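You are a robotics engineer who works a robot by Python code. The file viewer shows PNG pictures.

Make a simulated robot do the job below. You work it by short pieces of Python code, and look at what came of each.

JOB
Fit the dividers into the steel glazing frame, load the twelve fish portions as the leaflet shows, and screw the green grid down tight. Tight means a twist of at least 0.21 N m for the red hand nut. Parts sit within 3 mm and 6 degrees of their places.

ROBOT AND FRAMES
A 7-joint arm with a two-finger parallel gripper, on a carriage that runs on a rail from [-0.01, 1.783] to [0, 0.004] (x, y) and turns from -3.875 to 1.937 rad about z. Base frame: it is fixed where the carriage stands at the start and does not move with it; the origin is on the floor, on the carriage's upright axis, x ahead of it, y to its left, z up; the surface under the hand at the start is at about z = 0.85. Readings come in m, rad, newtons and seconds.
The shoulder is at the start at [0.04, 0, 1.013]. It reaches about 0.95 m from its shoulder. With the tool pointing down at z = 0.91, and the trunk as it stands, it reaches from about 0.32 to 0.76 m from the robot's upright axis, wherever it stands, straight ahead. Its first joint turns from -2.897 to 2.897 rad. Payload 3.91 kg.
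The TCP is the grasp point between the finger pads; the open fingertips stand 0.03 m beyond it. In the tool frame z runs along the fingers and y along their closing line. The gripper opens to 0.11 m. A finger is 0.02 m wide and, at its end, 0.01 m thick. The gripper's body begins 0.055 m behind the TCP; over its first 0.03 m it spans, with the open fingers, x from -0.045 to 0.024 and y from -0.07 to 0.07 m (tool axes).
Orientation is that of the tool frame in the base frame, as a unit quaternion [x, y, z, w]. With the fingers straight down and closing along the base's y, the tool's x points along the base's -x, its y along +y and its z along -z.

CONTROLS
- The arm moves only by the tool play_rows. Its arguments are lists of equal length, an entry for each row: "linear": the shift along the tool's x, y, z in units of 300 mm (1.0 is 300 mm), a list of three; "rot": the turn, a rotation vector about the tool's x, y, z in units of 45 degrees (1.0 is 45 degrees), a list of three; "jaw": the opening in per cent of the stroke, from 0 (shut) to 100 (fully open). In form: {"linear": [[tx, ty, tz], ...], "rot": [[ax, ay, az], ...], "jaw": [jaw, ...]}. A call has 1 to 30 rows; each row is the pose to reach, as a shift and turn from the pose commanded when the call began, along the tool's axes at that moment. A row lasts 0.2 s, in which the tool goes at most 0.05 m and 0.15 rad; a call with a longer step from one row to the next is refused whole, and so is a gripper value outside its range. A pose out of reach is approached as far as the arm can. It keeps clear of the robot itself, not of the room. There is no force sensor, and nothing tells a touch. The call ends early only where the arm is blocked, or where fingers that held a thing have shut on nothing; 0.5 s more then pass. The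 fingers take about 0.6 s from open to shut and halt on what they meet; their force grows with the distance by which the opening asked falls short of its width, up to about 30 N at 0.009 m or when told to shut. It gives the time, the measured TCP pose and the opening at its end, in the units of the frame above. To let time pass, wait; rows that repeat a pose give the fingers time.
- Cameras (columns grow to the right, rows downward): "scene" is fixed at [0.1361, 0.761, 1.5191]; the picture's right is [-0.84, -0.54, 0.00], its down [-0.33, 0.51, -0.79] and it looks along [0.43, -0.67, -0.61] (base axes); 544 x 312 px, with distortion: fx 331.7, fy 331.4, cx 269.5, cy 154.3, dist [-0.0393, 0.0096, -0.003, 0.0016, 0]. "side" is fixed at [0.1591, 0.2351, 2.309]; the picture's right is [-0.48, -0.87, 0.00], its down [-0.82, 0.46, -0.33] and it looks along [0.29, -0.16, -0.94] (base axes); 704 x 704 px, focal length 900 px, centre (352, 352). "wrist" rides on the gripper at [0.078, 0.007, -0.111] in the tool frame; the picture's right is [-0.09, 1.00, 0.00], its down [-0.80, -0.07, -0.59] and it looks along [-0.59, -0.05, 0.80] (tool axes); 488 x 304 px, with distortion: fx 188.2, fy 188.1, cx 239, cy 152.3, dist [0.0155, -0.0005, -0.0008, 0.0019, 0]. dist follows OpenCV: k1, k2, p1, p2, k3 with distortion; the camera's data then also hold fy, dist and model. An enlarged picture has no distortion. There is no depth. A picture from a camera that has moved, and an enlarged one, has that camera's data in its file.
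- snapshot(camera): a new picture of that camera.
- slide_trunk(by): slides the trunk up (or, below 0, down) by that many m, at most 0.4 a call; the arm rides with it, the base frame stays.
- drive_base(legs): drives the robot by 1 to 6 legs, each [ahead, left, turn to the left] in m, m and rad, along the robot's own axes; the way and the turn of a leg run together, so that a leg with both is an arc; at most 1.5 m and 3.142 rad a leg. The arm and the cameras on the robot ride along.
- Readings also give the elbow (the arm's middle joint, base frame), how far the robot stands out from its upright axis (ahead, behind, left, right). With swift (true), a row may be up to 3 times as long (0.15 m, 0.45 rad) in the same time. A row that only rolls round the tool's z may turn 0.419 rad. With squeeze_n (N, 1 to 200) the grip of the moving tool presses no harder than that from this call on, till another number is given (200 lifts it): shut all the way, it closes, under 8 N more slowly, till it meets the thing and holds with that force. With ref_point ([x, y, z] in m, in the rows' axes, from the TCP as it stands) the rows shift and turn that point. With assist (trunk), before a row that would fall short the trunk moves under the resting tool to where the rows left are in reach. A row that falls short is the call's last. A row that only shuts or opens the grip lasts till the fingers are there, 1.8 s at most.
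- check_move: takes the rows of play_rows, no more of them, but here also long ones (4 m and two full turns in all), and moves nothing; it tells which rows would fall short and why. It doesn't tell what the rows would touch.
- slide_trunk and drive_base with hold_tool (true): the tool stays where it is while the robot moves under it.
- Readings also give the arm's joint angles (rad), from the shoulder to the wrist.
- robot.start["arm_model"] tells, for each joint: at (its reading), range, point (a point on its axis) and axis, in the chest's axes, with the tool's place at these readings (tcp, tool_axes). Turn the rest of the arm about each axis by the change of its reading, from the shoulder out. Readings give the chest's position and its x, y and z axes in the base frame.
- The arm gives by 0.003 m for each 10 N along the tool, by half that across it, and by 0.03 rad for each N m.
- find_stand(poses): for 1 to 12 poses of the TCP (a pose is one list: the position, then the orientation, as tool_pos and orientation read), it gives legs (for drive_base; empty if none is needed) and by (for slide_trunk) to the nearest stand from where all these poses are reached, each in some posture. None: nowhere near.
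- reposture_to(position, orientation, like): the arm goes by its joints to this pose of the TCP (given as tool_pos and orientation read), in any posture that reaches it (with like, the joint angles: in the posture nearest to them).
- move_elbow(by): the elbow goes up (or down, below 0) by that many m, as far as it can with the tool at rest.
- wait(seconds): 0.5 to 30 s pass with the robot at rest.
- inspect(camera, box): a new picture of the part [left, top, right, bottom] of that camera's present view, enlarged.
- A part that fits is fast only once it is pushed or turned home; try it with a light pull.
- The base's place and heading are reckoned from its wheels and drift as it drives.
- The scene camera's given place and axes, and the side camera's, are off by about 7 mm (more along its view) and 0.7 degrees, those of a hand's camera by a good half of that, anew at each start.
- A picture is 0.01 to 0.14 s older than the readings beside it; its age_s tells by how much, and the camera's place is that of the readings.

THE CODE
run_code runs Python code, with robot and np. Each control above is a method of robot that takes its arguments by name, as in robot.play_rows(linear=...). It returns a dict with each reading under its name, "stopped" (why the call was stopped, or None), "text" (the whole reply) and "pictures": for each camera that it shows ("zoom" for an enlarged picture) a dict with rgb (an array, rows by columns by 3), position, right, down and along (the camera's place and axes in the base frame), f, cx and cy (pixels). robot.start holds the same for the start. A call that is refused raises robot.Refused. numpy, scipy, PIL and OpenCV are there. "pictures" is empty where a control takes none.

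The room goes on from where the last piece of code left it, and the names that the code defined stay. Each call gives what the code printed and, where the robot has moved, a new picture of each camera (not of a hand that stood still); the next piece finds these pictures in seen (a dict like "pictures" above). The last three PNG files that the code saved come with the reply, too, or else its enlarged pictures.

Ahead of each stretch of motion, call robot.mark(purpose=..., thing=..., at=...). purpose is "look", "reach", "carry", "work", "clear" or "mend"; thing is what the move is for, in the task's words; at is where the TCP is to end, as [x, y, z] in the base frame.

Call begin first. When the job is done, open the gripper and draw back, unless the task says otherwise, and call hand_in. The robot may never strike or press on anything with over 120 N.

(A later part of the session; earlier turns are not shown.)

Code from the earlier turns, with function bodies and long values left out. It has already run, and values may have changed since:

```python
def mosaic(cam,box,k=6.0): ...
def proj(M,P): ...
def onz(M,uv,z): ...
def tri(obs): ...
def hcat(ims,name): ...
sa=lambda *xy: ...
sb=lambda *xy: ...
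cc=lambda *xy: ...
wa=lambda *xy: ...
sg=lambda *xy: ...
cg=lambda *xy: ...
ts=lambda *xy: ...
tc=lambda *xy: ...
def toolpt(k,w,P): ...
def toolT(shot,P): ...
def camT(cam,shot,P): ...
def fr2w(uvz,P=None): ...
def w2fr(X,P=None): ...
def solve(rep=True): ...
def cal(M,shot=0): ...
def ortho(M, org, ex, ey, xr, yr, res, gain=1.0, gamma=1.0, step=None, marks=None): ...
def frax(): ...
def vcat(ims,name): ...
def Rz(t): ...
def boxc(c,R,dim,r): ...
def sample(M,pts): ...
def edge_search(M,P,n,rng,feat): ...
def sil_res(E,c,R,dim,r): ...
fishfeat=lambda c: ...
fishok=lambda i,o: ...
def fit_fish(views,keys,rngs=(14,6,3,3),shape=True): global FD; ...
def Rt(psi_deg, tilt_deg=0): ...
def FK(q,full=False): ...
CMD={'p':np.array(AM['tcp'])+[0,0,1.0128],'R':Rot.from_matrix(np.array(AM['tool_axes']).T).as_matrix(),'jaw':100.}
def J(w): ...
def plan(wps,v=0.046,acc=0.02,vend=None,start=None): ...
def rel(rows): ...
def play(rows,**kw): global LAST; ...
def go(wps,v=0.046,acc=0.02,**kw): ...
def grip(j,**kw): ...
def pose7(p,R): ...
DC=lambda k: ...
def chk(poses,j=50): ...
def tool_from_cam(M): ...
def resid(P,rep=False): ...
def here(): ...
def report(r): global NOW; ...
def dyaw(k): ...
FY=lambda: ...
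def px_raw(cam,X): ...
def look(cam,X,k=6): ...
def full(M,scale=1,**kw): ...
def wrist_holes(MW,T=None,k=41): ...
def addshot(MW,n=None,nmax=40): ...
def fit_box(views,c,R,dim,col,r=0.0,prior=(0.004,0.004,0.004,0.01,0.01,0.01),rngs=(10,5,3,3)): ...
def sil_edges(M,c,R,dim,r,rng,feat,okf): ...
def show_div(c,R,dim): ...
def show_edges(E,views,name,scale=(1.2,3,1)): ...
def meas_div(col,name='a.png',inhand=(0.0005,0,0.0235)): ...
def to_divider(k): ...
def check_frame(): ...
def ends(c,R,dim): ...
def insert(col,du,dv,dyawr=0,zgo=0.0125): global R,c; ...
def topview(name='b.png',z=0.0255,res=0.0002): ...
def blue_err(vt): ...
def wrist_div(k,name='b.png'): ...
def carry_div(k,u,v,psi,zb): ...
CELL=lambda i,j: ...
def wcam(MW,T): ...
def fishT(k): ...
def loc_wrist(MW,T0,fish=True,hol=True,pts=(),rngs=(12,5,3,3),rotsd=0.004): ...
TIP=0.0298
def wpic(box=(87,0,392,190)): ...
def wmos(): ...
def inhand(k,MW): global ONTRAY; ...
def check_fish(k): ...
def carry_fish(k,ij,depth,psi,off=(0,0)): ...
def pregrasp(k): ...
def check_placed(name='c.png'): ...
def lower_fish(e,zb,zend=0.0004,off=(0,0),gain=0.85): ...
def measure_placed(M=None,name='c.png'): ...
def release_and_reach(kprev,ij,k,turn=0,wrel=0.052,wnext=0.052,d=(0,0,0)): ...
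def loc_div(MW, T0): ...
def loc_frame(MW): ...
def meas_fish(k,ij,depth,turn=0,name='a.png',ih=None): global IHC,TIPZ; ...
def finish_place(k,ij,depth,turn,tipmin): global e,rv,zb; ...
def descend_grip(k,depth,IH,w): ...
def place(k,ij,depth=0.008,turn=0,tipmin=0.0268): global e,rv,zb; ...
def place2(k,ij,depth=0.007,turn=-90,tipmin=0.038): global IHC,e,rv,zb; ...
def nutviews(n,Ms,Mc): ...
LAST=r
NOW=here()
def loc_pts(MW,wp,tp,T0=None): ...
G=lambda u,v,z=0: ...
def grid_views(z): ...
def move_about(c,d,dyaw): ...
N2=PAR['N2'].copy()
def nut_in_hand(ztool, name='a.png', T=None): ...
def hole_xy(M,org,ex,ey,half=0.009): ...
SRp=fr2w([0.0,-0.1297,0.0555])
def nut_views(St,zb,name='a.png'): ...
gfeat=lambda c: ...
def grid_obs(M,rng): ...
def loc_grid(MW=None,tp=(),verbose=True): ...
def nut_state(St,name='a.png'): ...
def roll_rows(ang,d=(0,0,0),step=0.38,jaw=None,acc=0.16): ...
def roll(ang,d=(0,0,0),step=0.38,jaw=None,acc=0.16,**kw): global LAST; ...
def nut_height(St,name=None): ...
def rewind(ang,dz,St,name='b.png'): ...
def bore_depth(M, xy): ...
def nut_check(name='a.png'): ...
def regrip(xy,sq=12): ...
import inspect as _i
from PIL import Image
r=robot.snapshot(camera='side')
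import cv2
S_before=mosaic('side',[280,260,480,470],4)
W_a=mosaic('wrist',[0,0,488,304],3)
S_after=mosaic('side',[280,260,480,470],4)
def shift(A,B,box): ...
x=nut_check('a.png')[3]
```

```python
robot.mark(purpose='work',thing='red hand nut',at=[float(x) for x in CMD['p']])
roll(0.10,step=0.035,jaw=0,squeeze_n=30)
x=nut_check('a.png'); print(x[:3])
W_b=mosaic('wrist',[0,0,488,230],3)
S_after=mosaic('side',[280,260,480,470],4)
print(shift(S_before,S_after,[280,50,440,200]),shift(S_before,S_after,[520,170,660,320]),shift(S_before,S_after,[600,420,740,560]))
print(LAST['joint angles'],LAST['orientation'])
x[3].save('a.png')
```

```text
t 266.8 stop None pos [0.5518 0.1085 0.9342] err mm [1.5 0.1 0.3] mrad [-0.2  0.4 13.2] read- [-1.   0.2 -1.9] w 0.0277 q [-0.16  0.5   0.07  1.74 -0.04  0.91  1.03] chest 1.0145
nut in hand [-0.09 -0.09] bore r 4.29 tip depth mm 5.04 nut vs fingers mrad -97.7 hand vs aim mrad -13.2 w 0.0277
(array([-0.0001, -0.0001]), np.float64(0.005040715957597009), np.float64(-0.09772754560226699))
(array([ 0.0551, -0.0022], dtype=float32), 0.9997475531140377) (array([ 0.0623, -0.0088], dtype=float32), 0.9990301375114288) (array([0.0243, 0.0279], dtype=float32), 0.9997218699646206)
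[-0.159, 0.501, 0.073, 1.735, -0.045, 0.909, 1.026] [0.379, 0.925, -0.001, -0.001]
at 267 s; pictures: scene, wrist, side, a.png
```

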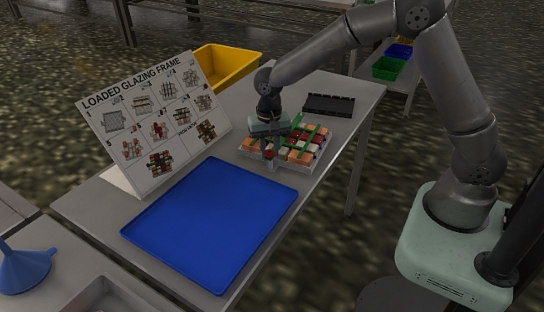

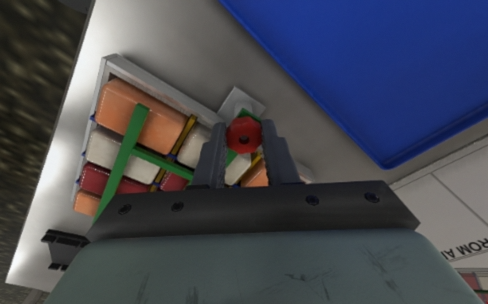

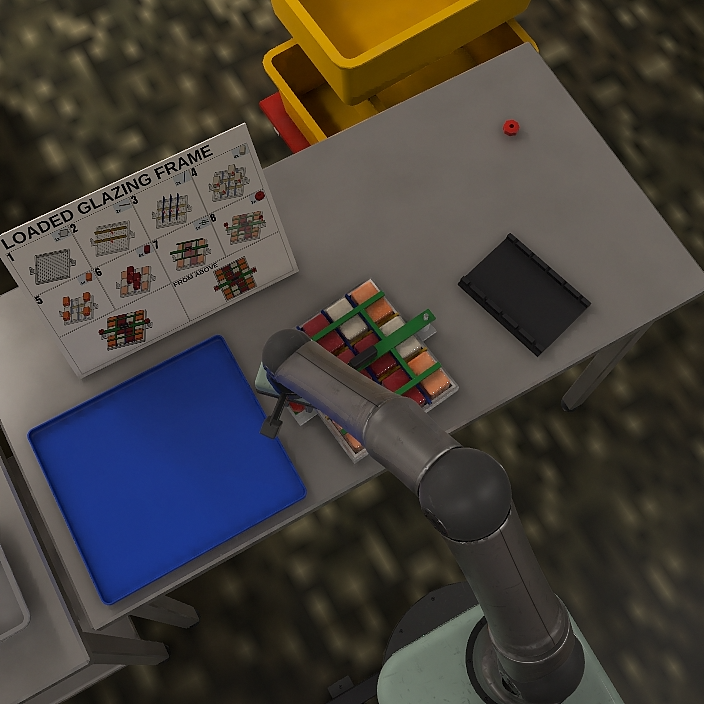

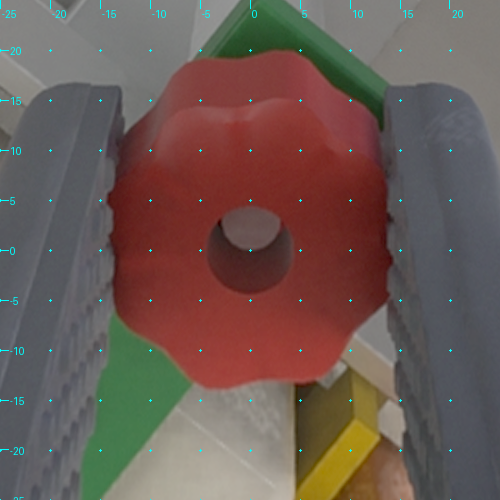

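```python
robot.mark(purpose='clear',thing='red hand nut',at=[float(x) for x in CMD['p']])
grip(J(0.045))
W_c=mosaic('wrist',[0,0,488,230],3)
print(LAST['joint angles'],LAST['orientation'])
def flow_yaw(A,B,T,zplane=0.875):
    a=cv2.cvtColor(A['rgb'],cv2.COLOR_RGB2GRAY); b=cv2.cvtColor(B['rgb'],cv2.COLOR_RGB2GRAY)
    mask=np.zeros_like(a); mask[20:-20,20:-20]=255
    cv2.fillPoly(mask,[np.array([[230,700],[310,560],[480,540],[480,330],[960,330],[960,520],[1150,520],[1260,660],[1260,700]])],0)
    p0=cv2.goodFeaturesToTrack(a,300,0.03,10,mask=mask,blockSize=7)
    p1,st,er=cv2.calcOpticalFlowPyrLK(a,b,p0,None,winSize=(21,21),maxLevel=3)
    ok=st.ravel()==1
    return p0[ok,0],p1[ok,0]
p0,p1=flow_yaw(W_b,W_c,NOW)
im=W_c['rgb'].copy()
for u,v in zip(p0,p1):
    cv2.line(im,tuple(int(t) for t in u),tuple(int(t) for t in u+5*(v-u)),(0,255,255),1); cv2.circle(im,tuple(int(t) for t in u),2,(255,255,0),-1)
Image.fromarray(im).save('a.png')
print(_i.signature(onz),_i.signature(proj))
```

```text
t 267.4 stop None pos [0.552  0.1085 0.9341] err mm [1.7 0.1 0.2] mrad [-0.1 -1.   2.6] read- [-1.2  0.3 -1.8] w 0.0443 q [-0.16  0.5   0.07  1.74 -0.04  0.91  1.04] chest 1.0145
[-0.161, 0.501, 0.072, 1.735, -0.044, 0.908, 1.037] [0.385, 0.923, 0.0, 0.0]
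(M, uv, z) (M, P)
at 267 s; pictures: scene, wrist, side, a.png
```

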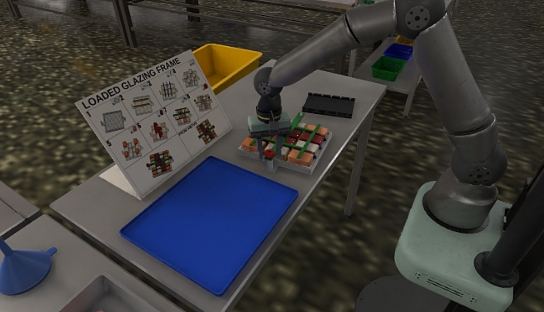

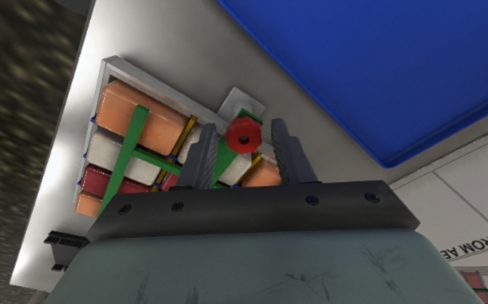

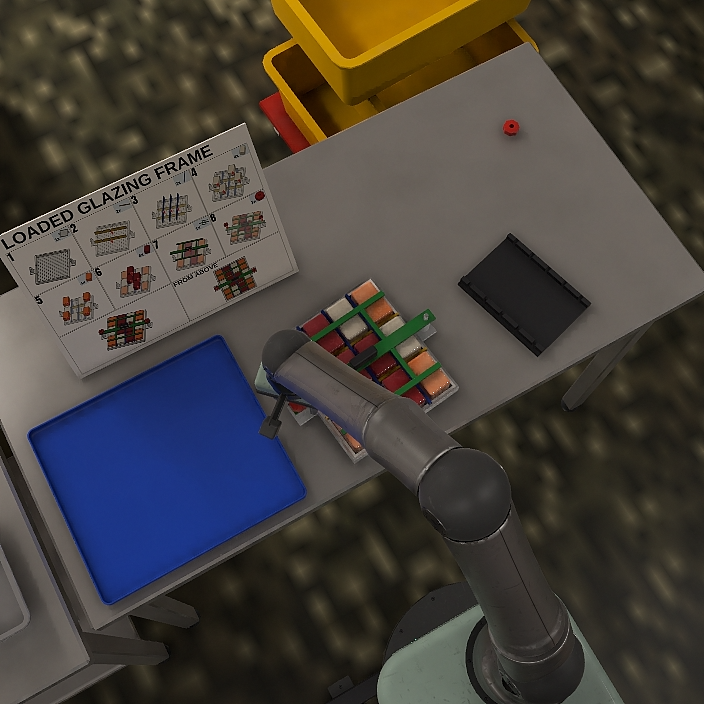

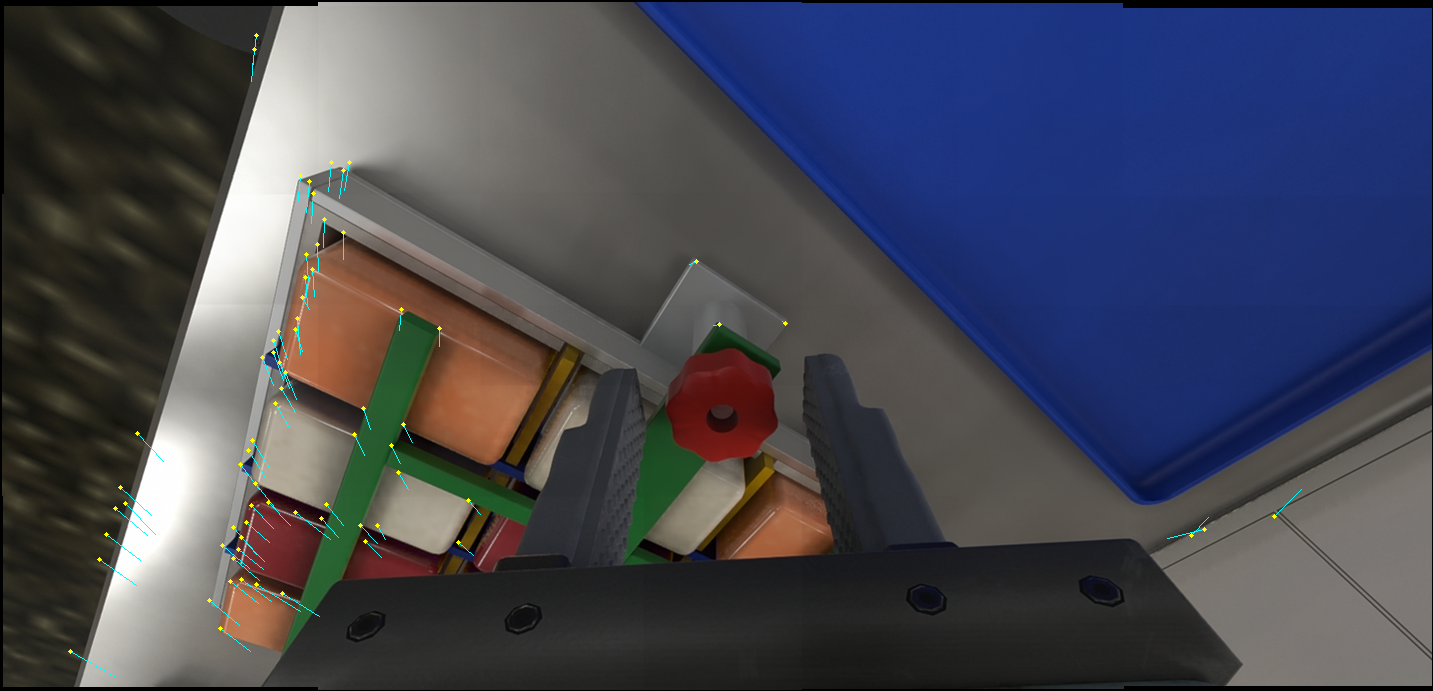

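```python
AM=robot.start['arm_model']
print(AM)
Ms=look('side',N2); Mc=look('scene',N2)
print(Ms['rgb'].shape,Mc['rgb'].shape)
ims=[]
for M in (Ms,Mc):
    im=M['rgb'].copy(); 
    for a in np.radians(np.arange(5.5,360,45)):
        u=proj(M,N2+0.015*np.array([np.cos(a),np.sin(a),0])); u=np.ravel(u); cv2.circle(im,(int(round(u[0])),int(round(u[1]))),1,(0,255,255),-1)
    ims.append(Image.fromarray(im))
hcat(ims,'a.png')
r=robot.inspect(camera='side',box=[205,175,285,255]); Image.fromarray(r['pictures']['zoom']['rgb']).save('b.png')
```

```text
{'at': [0.85102, 0.41521, 0.1199, 1.33064, -0.04887, 1.39853, -0.73269], 'range': [[-2.86234, 2.86234], [-1.46608, 2.05949], [-2.56563, 2.56563], [0.03491, 2.56563], [-2.86234, 2.86234], [-2.00713, 2.00713], [-3.00197, 3.00197]], 'point': [[0.04, 0.0, -0.16], [0.04, 0.0, 0.0], [0.0703, -0.0346, 0.1043], [0.1671, -0.1381, 0.3326], [0.255, -0.2198, 0.35], [0.4343, -0.3811, 0.3081], [0.4343, -0.3811, 0.2381]], 'axis': [[0.0, 0.0, -1.0], [0.752, 0.6592, 0.0], [0.2659, -0.3034, 0.915], [0.6745, 0.7367, 0.0483], [0.7323, -0.6591, -0.1713], [0.669, 0.7432, 0.0], [0.0001, 0.0, -1.0]], 'slides': [False, False, False, False, False, False, False], 'tcp': [0.4343, -0.3811, 0.1031], 'tool_axes': [[-1.0, 0.0002, -0.0001], [0.0002, 1.0, 0.0], [0.0001, 0.0, -1.0]]}
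(704, 704, 3) (314, 544, 3)
at 267 s; pictures: a.png, b.png
```

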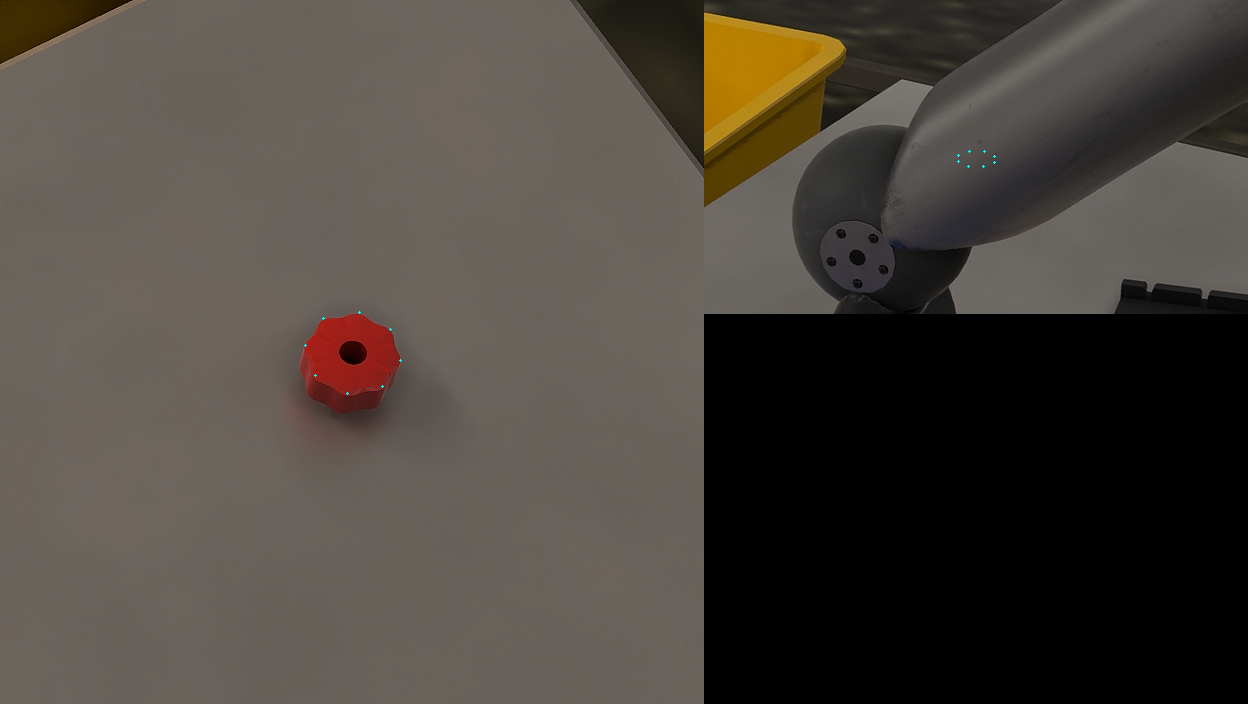

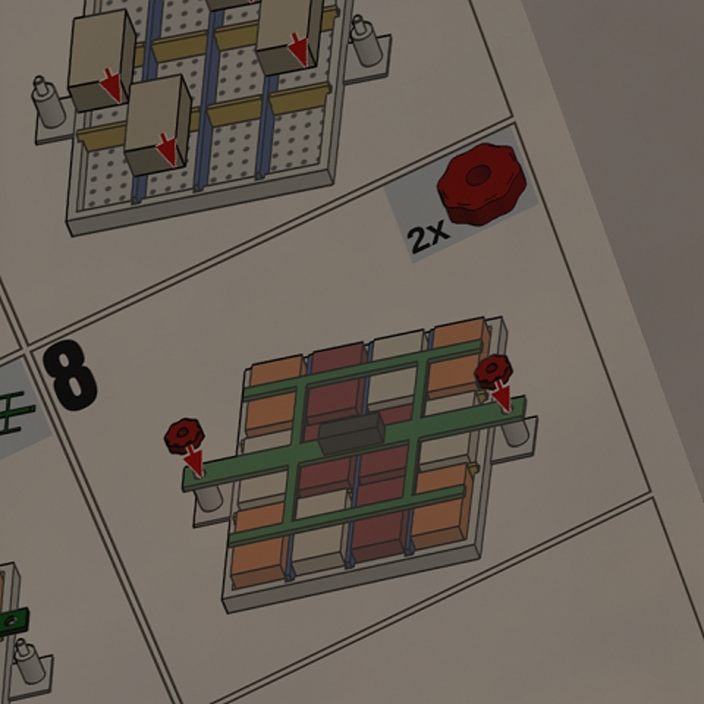

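```python
from scipy.spatial.transform import Rotation as Rot
def FK(q,chest=None):
    chest=np.array(LAST['chest position']) if chest is None else chest
    pts=[np.array(p,float) for p in AM['point']]; axs=[np.array(a,float) for a in AM['axis']]
    tcp=np.array(AM['tcp'],float); R=np.array(AM['tool_axes']).T
    for i in range(7):
        Q=Rot.from_rotvec(axs[i]/np.linalg.norm(axs[i])*(q[i]-AM['at'][i])).as_matrix()
        for j in range(i+1,7):
            pts[j]=pts[i]+Q@(pts[j]-pts[i]); axs[j]=Q@axs[j]
        tcp=pts[i]+Q@(tcp-pts[i]); R=Q@R
    C=np.array(LAST['chest axes']).T
    return chest+C@tcp,C@R,[chest+C@p for p in pts]
p,R,pts=FK(LAST['joint angles']); print(p,NOW[0])
for q4 in (0.035,0.1,0.2,0.3,0.4,0.5):
    p,R,pts=FK([0,1.5,0,q4,0,0,0]); print(q4,np.linalg.norm(pts[5]-pts[1]))
K2=N2-np.array([0,0,0.0055])
NT=np.array([-0.0055,0,0.022])
for ps in (-211.5,-209,-207):
  for tl in (65,68,70):
    Rg=Rt(ps,tl); Pg=K2-Rg@NT; W=Pg-0.205*Rg[:,2]
    hd=np.array([np.cos(np.radians(ps+180)),np.sin(np.radians(ps+180)),0])
    Pp=Pg-0.02*hd+np.array([0,0,0.035])
    wps=[(CMD['p']+[0,0,0.045],None,None,0.02),(np.array([0.63,-0.13,1.0]),Rt(-115,8),J(0.055),0.05),(np.array([0.73,-0.35,0.985]),Rt(-185,40),None,0.05),(Pp,Rg,None,0.0),(Pg,Rg,None,0)]
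    rows=plan(wps)
    try: t=robot.check_move(**rel(rows[-30:] if len(rows)>30 else rows))['text']
    except Exception as e: t=str(e)
    print(ps,tl,len(rows),Pg,'wrist dist',round(np.linalg.norm(W-pts[1]),4),t[:300])
```

```text
[0.5513 0.1088 0.9327] [0.552  0.1085 0.9341]
0.035 0.7412627236978527
0.1 0.7429071226019095
0.2 0.7439055928391557
0.3 0.743046002143979
0.4 0.7403305039775261
0.5 0.7357659010982047
-211.5 65 28 [ 0.8297 -0.4847  0.8767] wrist dist 0.7408 every row is in reach
-211.5 68 28 [ 0.8291 -0.4843  0.8757] wrist dist 0.7367 every row is in reach
-211.5 70 28 [ 0.8287 -0.4841  0.8751] wrist dist 0.7343 every row is in reach
-209 65 28 [ 0.8293 -0.4854  0.8767] wrist dist 0.7411 every row is in reach
-209 68 28 [ 0.8287 -0.485   0.8757] wrist dist 0.7369 every row is in reach
-209 70 28 [ 0.8283 -0.4848  0.8751] wrist dist 0.7346 every row is in reach
-207 65 28 [ 0.829  -0.4859  0.8767] wrist dist 0.7416 every row is in reach
-207 68 28 [ 0.8284 -0.4856  0.8757] wrist dist 0.7375 every row is in reach
-207 70 28 [ 0.828  -0.4854  0.8751] wrist dist 0.7351 every row is in reach
at 267 s; pictures: scene, wrist, side
```

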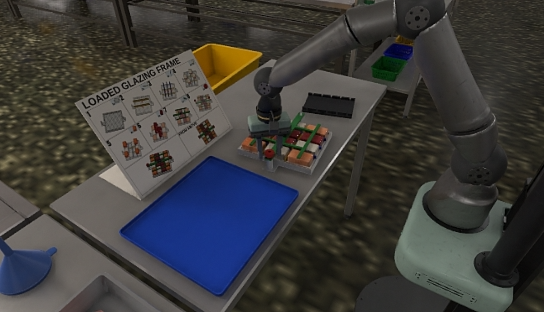

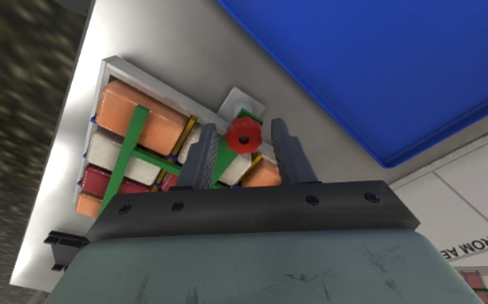

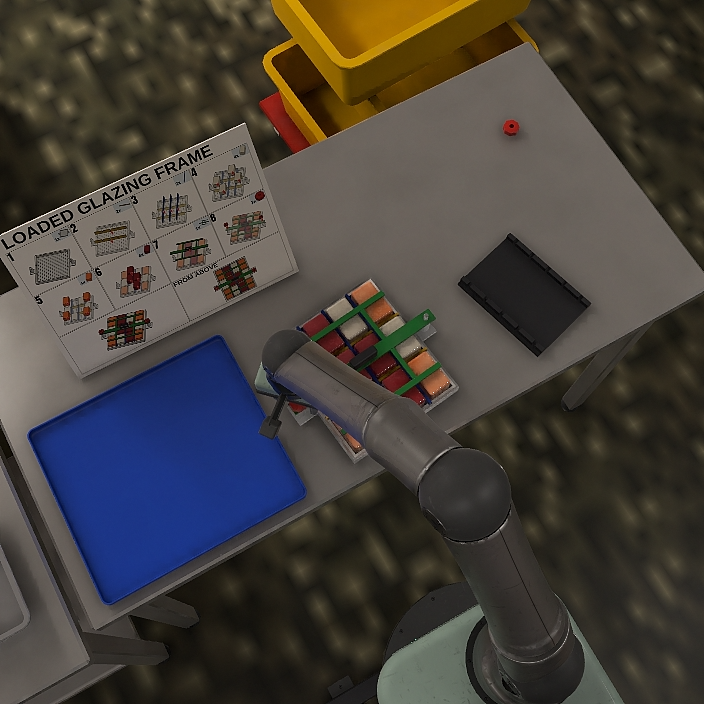

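```python
from scipy.optimize import least_squares
def IK(p,R,q0,q3=None):
    def f(q):
        pp,RR,_=FK(q); e=np.r_[(pp-p)*10,Rot.from_matrix(RR@R.T).as_rotvec(),1e-3*(q-q0)]
        return np.r_[e,(q[2]-q3)] if q3 is not None else e
    s=least_squares(f,np.array(q0,float)); return s.x,s.cost
for ps in (-214,-211.5,-209,-206):
    Rg=Rt(ps,68); Pg=K2-Rg@NT
    for q3 in (-0.3,0,0.3):
        q,c=IK(Pg,Rg,np.array([0.55,1.4,q3,0.5,0,0.15,3.0]),q3); print(ps,np.round(q,2),round(c,6))
KS=SRp+np.array([0,0,0.0113+0.004])
for ps in (-200,-194,-185,-175):
    Rs=Rt(ps,68); Ps=KS-Rs@NT
    for q3 in (-0.3,0,0.3):
        q,c=IK(Ps,Rs,np.array([0.3,0.3,q3,2.3,0,-0.7,3.0]),q3); print('stud',ps,np.round(q,2),round(c,6))
```

```text
-214 [ 0.47  1.43 -0.3   0.48  0.58  0.07  2.87] 0.0
-214 [ 0.53  1.42 -0.    0.48 -0.76  0.08  3.92] 1e-06
-214 [ 0.6   1.43  0.3   0.48 -1.37  0.14  4.24] 2e-06
-211.5 [ 0.48  1.43 -0.3   0.48  1.15  0.1   2.28] 1e-06
-211.5 [ 0.55  1.42 -0.    0.48 -0.    0.05  3.14] 0.0
-211.5 [ 0.62  1.43  0.3   0.48 -1.14  0.1   4.  ] 1e-06
-209 [ 0.49  1.43 -0.3   0.48  1.37  0.14  2.04] 1e-06
-209 [0.56 1.42 0.   0.48 0.76 0.08 2.36] 0.0
-209 [ 0.63  1.43  0.3   0.48 -0.58  0.07  3.41] 0.0
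-206 [ 0.51  1.44 -0.3   0.46  1.46  0.2   1.93] 2e-06
-206 [0.57 1.43 0.   0.46 1.04 0.13 2.06] 1e-06
-206 [0.64 1.44 0.3  0.46 0.25 0.09 2.57] 0.0
stud -200 [-0.05  0.45 -0.3   2.36  0.09 -0.82  3.25] 0.0
stud -200 [ 0.22  0.43  0.    2.36  0.16 -0.84  3.08] 0.0
stud -200 [ 0.49  0.45  0.3   2.36  0.22 -0.86  2.92] 0.0
stud -194 [ 0.01  0.45 -0.3   2.36 -0.11 -0.85  3.32] 0.0
stud -194 [ 0.28  0.43  0.    2.36 -0.05 -0.84  3.16] 0.0
stud -194 [ 0.55  0.45  0.3   2.36  0.02 -0.84  3.  ] 0.0
stud -185 [ 0.1   0.46 -0.3   2.34 -0.41 -0.89  3.42] 0.0
stud -185 [ 0.37  0.44  0.    2.34 -0.36 -0.85  3.27] 0.0
stud -185 [ 0.64  0.46  0.3   2.34 -0.29 -0.81  3.12] 0.0
stud -175 [ 0.19  0.48 -0.3   2.3  -0.71 -0.95  3.52] 0.0
stud -175 [ 0.46  0.46  0.    2.3  -0.69 -0.87  3.4 ] 0.0
stud -175 [ 0.73  0.48  0.3   2.3  -0.65 -0.79  3.26] 0.0
at 267 s; pictures: none, as the robot has not moved
```

```python
def path_in(ps,tl):
    Rg=Rt(ps,tl); Pg=K2-Rg@NT
    hd=np.array([np.cos(np.radians(ps+180)),np.sin(np.radians(ps+180)),0])
    Pp=Pg-0.025*hd+np.array([0,0,0.035])
    return Rg,Pg,Pp,hd,[(CMD['p']+[0,0,0.045],None,None,0.02),(np.array([0.63,-0.13,1.0]),Rt(-115,8),J(0.055),0.05),(np.array([0.73,-0.35,0.985]),Rt(-180,40),None,0.05),(Pp,Rg,None,0.0)]
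Rg,Pg,Pp,hd,wps=path_in(-206,68)
rows=plan(wps); print(len(rows)); print(rows[0])
for ps2 in (-206,-200,-194,-185,-175):
    Rs=Rt(ps2,68); Ps=KS-Rs@NT
    r2=plan(wps+[(Pg,Rg,None,0),(Pg+[0,0,0.06]-0.03*hd,None,None,0.03),(Ps+[0.03,-0.05,0.04],Rs,None,0.03),(Ps,Rs,None,0),(Ps-[0,0,0.01],Rs,None,0)])
    idx=np.unique(np.linspace(0,len(r2)-1,30).round().astype(int))
    print(ps2,len(r2),robot.check_move(**rel([r2[i] for i in idx]))['text'][:400])
```

```text
27
(array([0.5502, 0.1084, 0.9433]), array([[-0.7038,  0.7104,  0.    ],
       [ 0.7104,  0.7038,  0.    ],
       [-0.    , -0.    , -1.    ]]), 40.90909090909091)
-206 38 every row is in reach
-200 38 every row is in reach
-194 38 every row is in reach
-185 38 every row is in reach
-175 38 every row is in reach
at 267 s; pictures: scene, wrist, side
```

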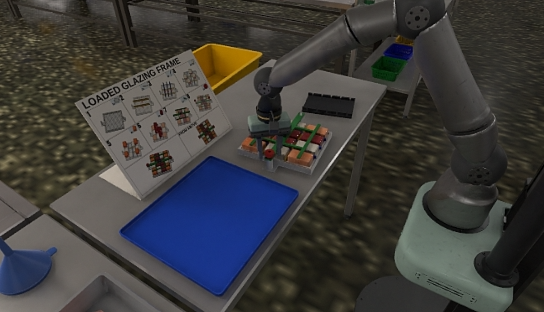

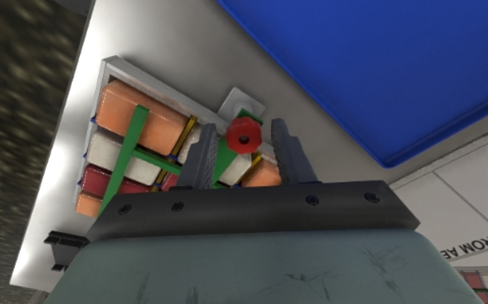

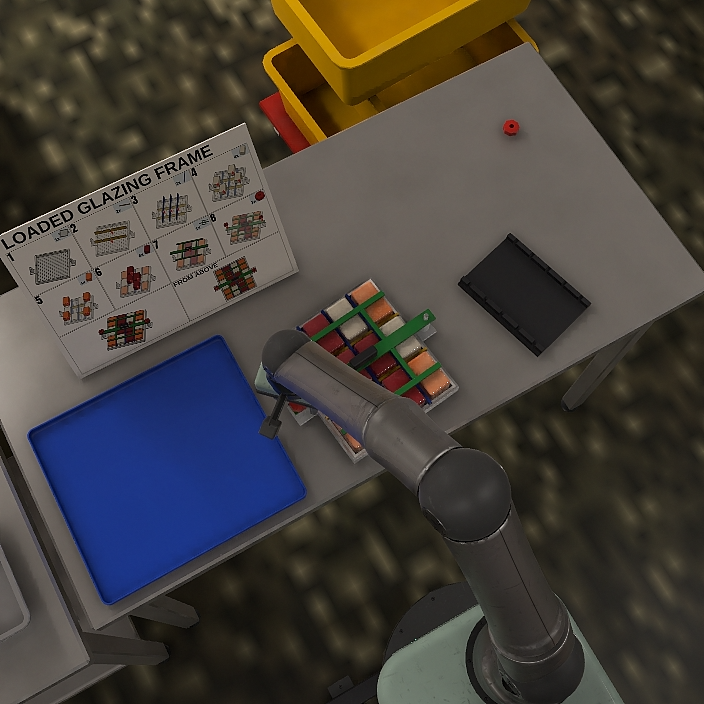

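```python
robot.mark(purpose='reach',thing='red hand nut',at=[float(x) for x in Pg])
go(wps,squeeze_n=12)
print(LAST['joint angles'],LAST['elbow'])
Ms=look('side',N2-0.02*hd); Mc=look('scene',N2-0.05*hd+[0,0,0.02]); 
MW=mosaic('wrist',[170,90,320,220],6)
hcat([Image.fromarray(Ms['rgb']),Image.fromarray(Mc['rgb'])],'a.png')
Image.fromarray(MW['rgb']).save('b.png')
```

```text
t 273.8 stop None pos [ 0.8067 -0.4745  0.9104] err mm [ 1.   0.4 -0.3] mrad [-4.1  1.   0.5] read- [ 0.3  0.7 -0.1] w 0.0536 q [ 0.78  1.29  0.59  0.79  1.03 -0.09  1.54] chest 1.0145
[0.785, 1.288, 0.586, 0.787, 1.026, -0.094, 1.543] [0.3183, -0.2527, 1.0899]
at 274 s; pictures: scene, wrist, side, a.png, b.png
```

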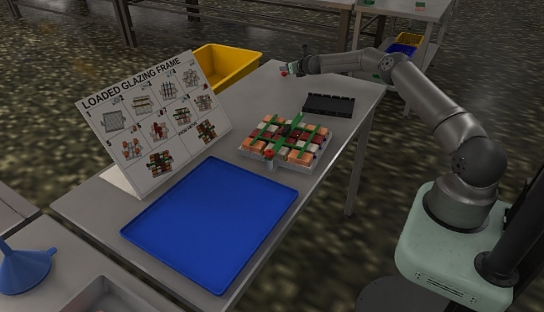

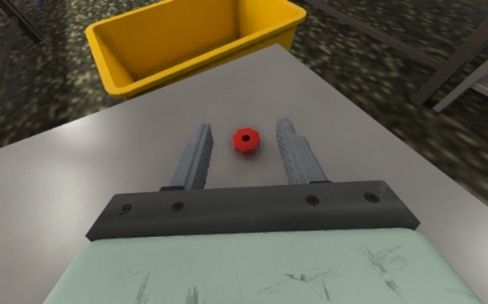

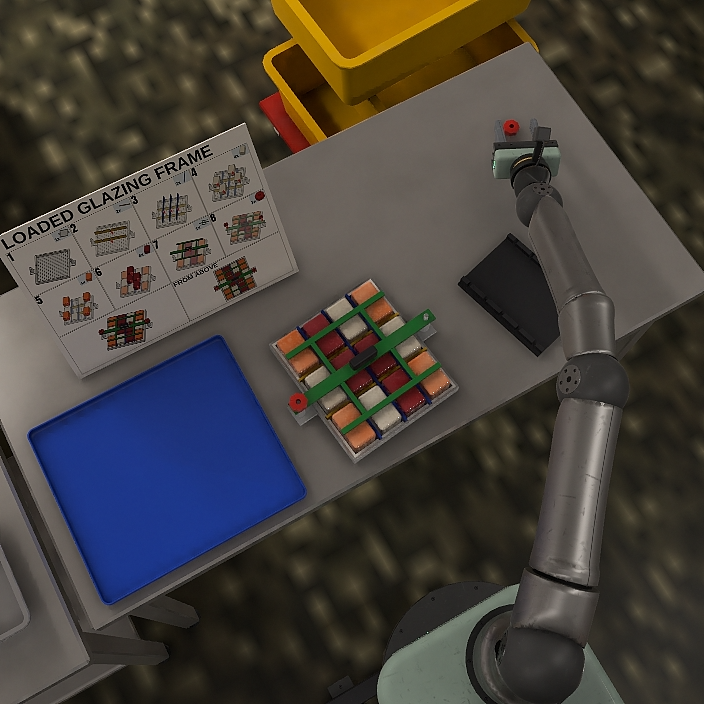

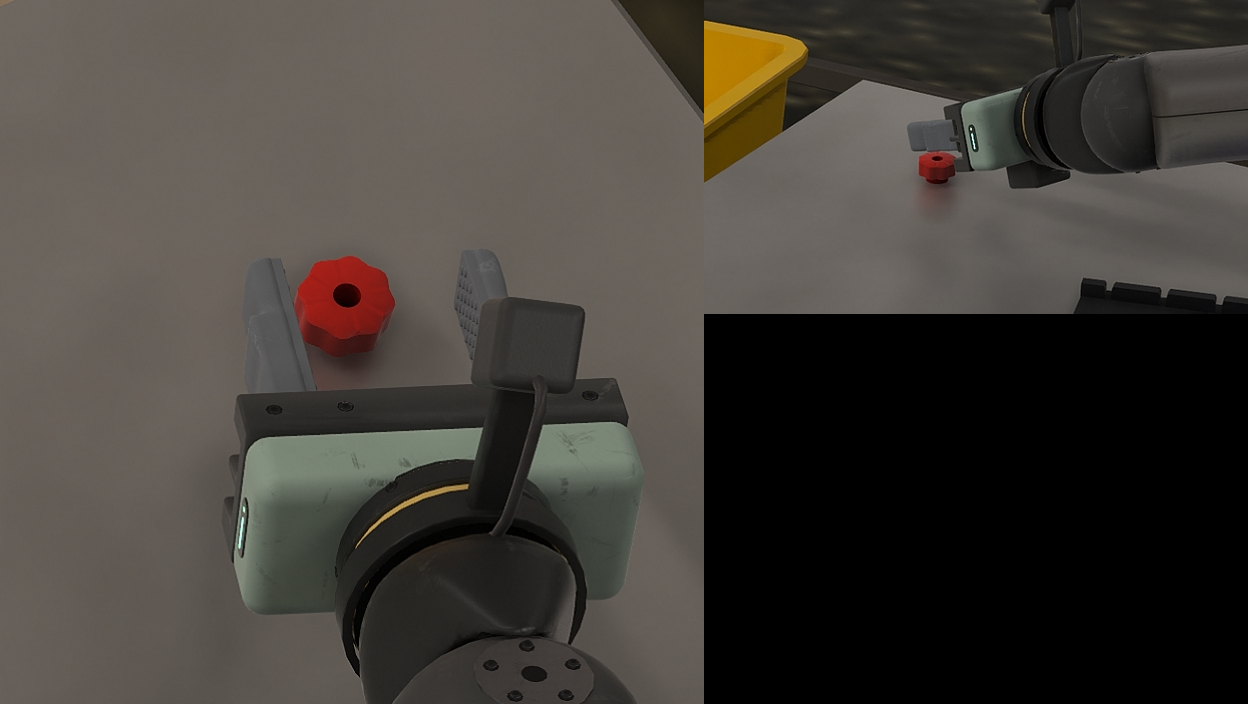

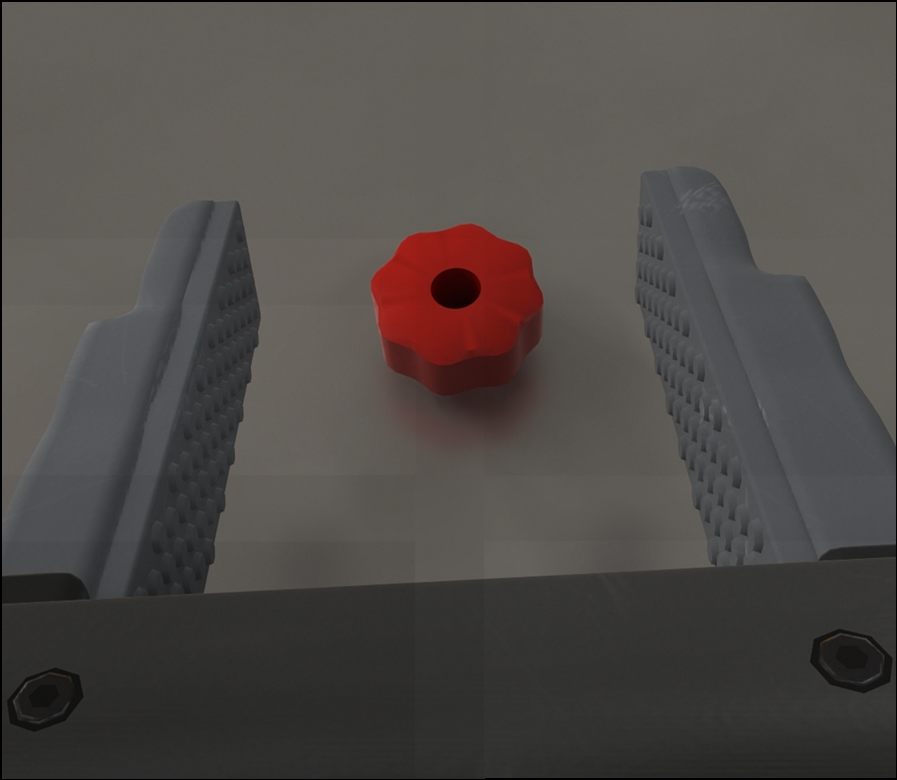

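```python
Mw=wcam(MW,NOW)
print('pred wrist',proj(Mw,N2),'side',proj(Ms,N2),'scene',proj(Mc,N2))
print('wrist on z',onz(Mw,np.array([455.7,287.8]),N2[2]),N2)
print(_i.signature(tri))
def ray(M,uv):
    d=np.array(M['along'])+np.array(M['right'])*(uv[0]-M['cx'])/M['f']+np.array(M['down'])*(uv[1]-M['cy'])/M['f']
    return np.array(M['position']),d/np.linalg.norm(d)
def tri2(obs):
    A=np.zeros((3,3));b=np.zeros(3)
    for M,uv in obs:
        o,d=ray(M,uv);Pm=np.eye(3)-np.outer(d,d);A+=Pm;b+=Pm@o
    X=np.linalg.solve(A,b)
    return X,[round(1000*np.linalg.norm(np.cross(X-ray(M,uv)[0],ray(M,uv)[1])),2) for M,uv in obs]
print(tri2([(Mw,(455.7,287.8)),(Ms,(347,294.5)),(Mc,(937-704,158.5))]))
print(tri2([(Mw,(455.7,287.8)),(Ms,(347,294.5))]),tri2([(Mw,(455.7,287.8)),(Mc,(937-704,158.5))]))
lat=np.cross([0,0,1],hd)
o=ortho(Mw,N2,-lat,hd,(-0.025,0.025),(-0.025,0.025),0.0001,step=0.005)
o2=ortho(Ms,N2,-lat,hd,(-0.025,0.025),(-0.025,0.025),0.0001,step=0.005)
hcat([o,o2],'a.png')
def draw_hand(M,T,w,s=1):
    im=cv2.resize(M['rgb'],None,fx=s,fy=s,interpolation=cv2.INTER_CUBIC)
    im=(255*(im/255.)**0.7).astype(np.uint8)
    def pt(P): u=np.ravel(proj(M,T[0]+T[1]@np.array(P))); return (int(round((u[0]+.5)*s-.5)),int(round((u[1]+.5)*s-.5)))
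    for sy in(-1,1):
        for x in(-0.01,0.01):
            for z in (TIP,0.0,-0.03): cv2.circle(im,pt([x,sy*w/2,z]),2,(0,255,255),-1)
    for z in (-0.055,-0.085,-0.115): cv2.circle(im,pt([-0.045,0,z]),2,(255,255,0),-1)
    return Image.fromarray(im)
draw_hand(Mc,NOW,0.0536,3).save('b.png')
hcat([draw_hand(Mw,NOW,0.0536),draw_hand(Ms,NOW,0.0536)],'c.png')
```

```text
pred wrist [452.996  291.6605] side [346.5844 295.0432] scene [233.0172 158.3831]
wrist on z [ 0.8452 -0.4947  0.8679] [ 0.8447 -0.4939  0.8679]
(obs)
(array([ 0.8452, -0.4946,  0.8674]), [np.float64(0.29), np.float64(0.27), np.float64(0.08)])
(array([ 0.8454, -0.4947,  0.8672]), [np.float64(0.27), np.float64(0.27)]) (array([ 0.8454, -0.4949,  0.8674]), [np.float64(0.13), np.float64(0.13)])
at 274 s; pictures: a.png, b.png, c.png
```

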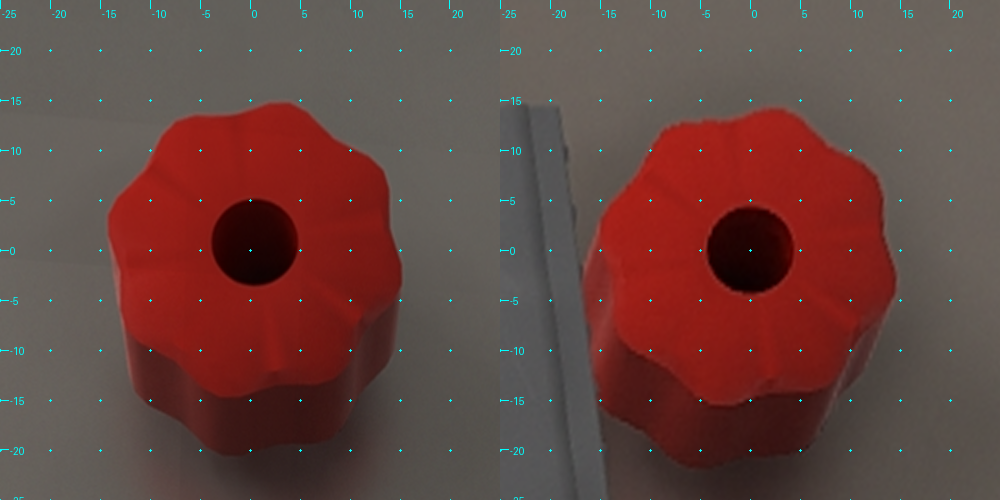

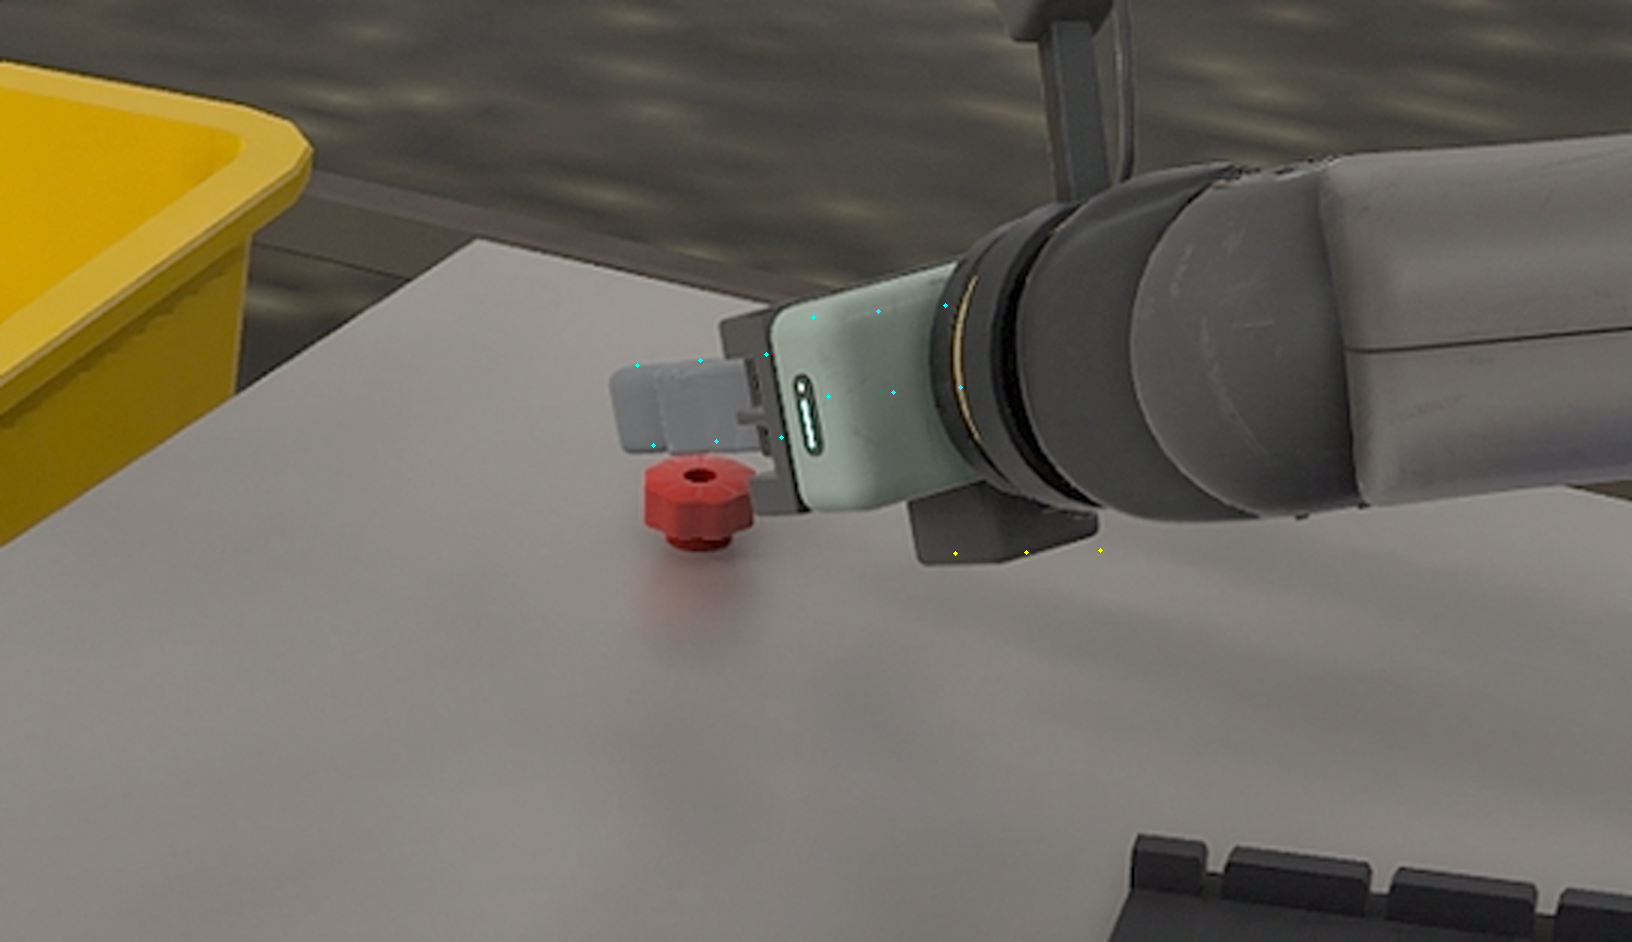

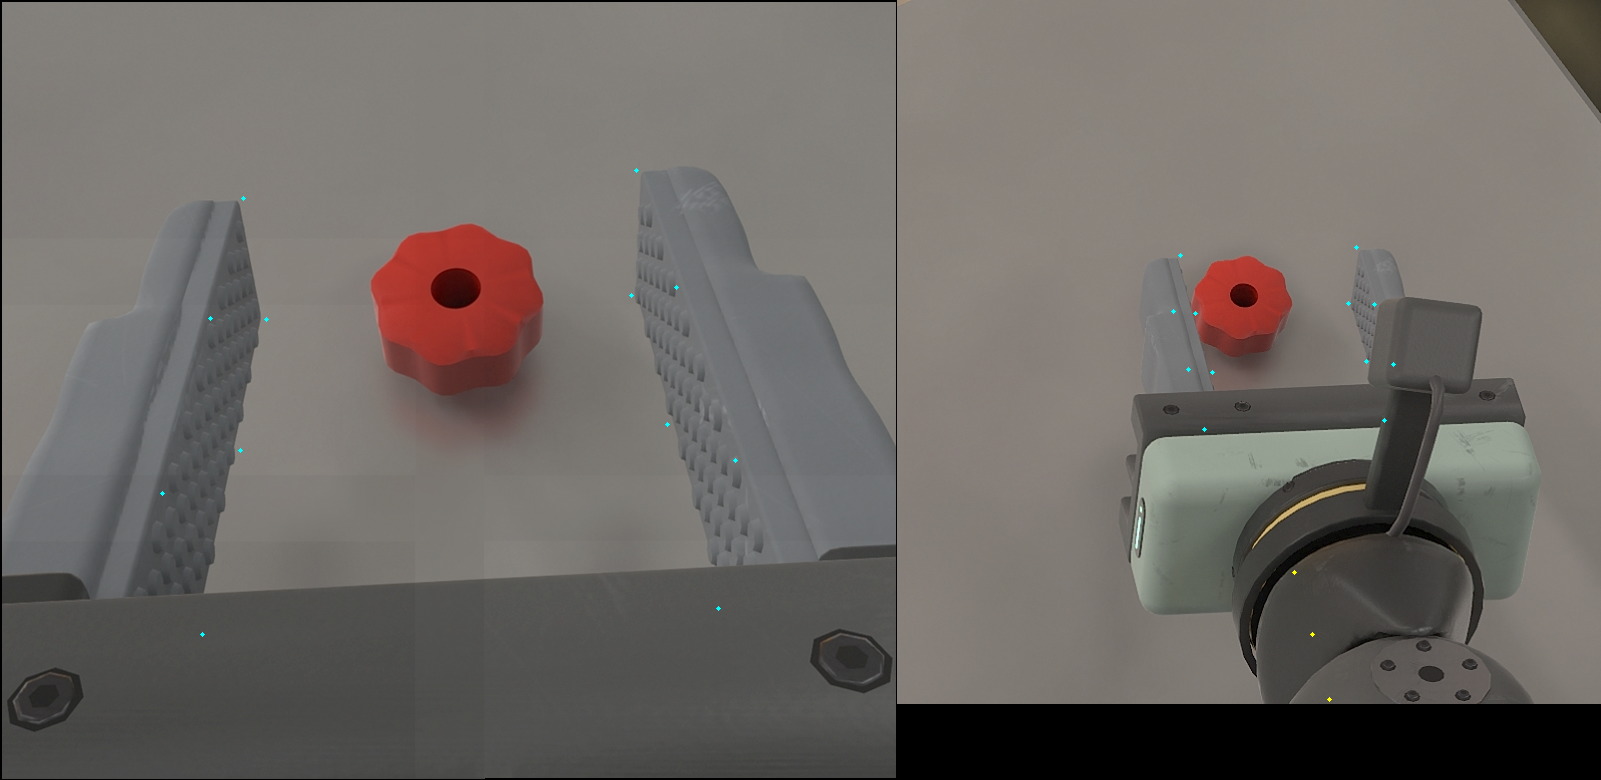

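```python
N2m=np.array([0.8452,-0.4946,0.8676])
Pg=N2m-[0,0,0.0055]-Rg@NT-0.6*(NOW[0]-CMD['p'])
robot.mark(purpose='reach',thing='red hand nut',at=[float(x) for x in Pg])
go([(Pg+[0,0,0.008]-0.003*hd,None,J(0.044),0.005,0.025),(Pg,None,None,0,0.006)])
MW=mosaic('wrist',[190,100,300,200],6); Mw=wcam(MW,NOW)
hx=hole_xy(Mw,N2m,-lat,hd); print(hx)
Mc=look('scene',N2-0.05*hd+[0,0,0.02])
hcat([Image.fromarray(MW['rgb']),ortho(Mw,N2m,-lat,hd,(-0.025,0.025),(-0.025,0.025),0.0001,step=0.005)],'a.png')
draw_hand(Mc,NOW,0.044,3).save('b.png')
```

```text
t 275.9 stop None pos [ 0.8279 -0.4874  0.8743] err mm [-0.3 -0.6 -1.3] mrad [-1.   0.4 -2.8] read- [-0.3 -0.1 -1.4] w 0.0457 q [ 0.54  1.45 -0.15  0.43  1.19  0.17  2.05] chest 1.0145
(array([ 0.0005, -0.0003]), np.float64(0.00866044793769275))
at 276 s; pictures: scene, wrist, side, a.png, b.png
```

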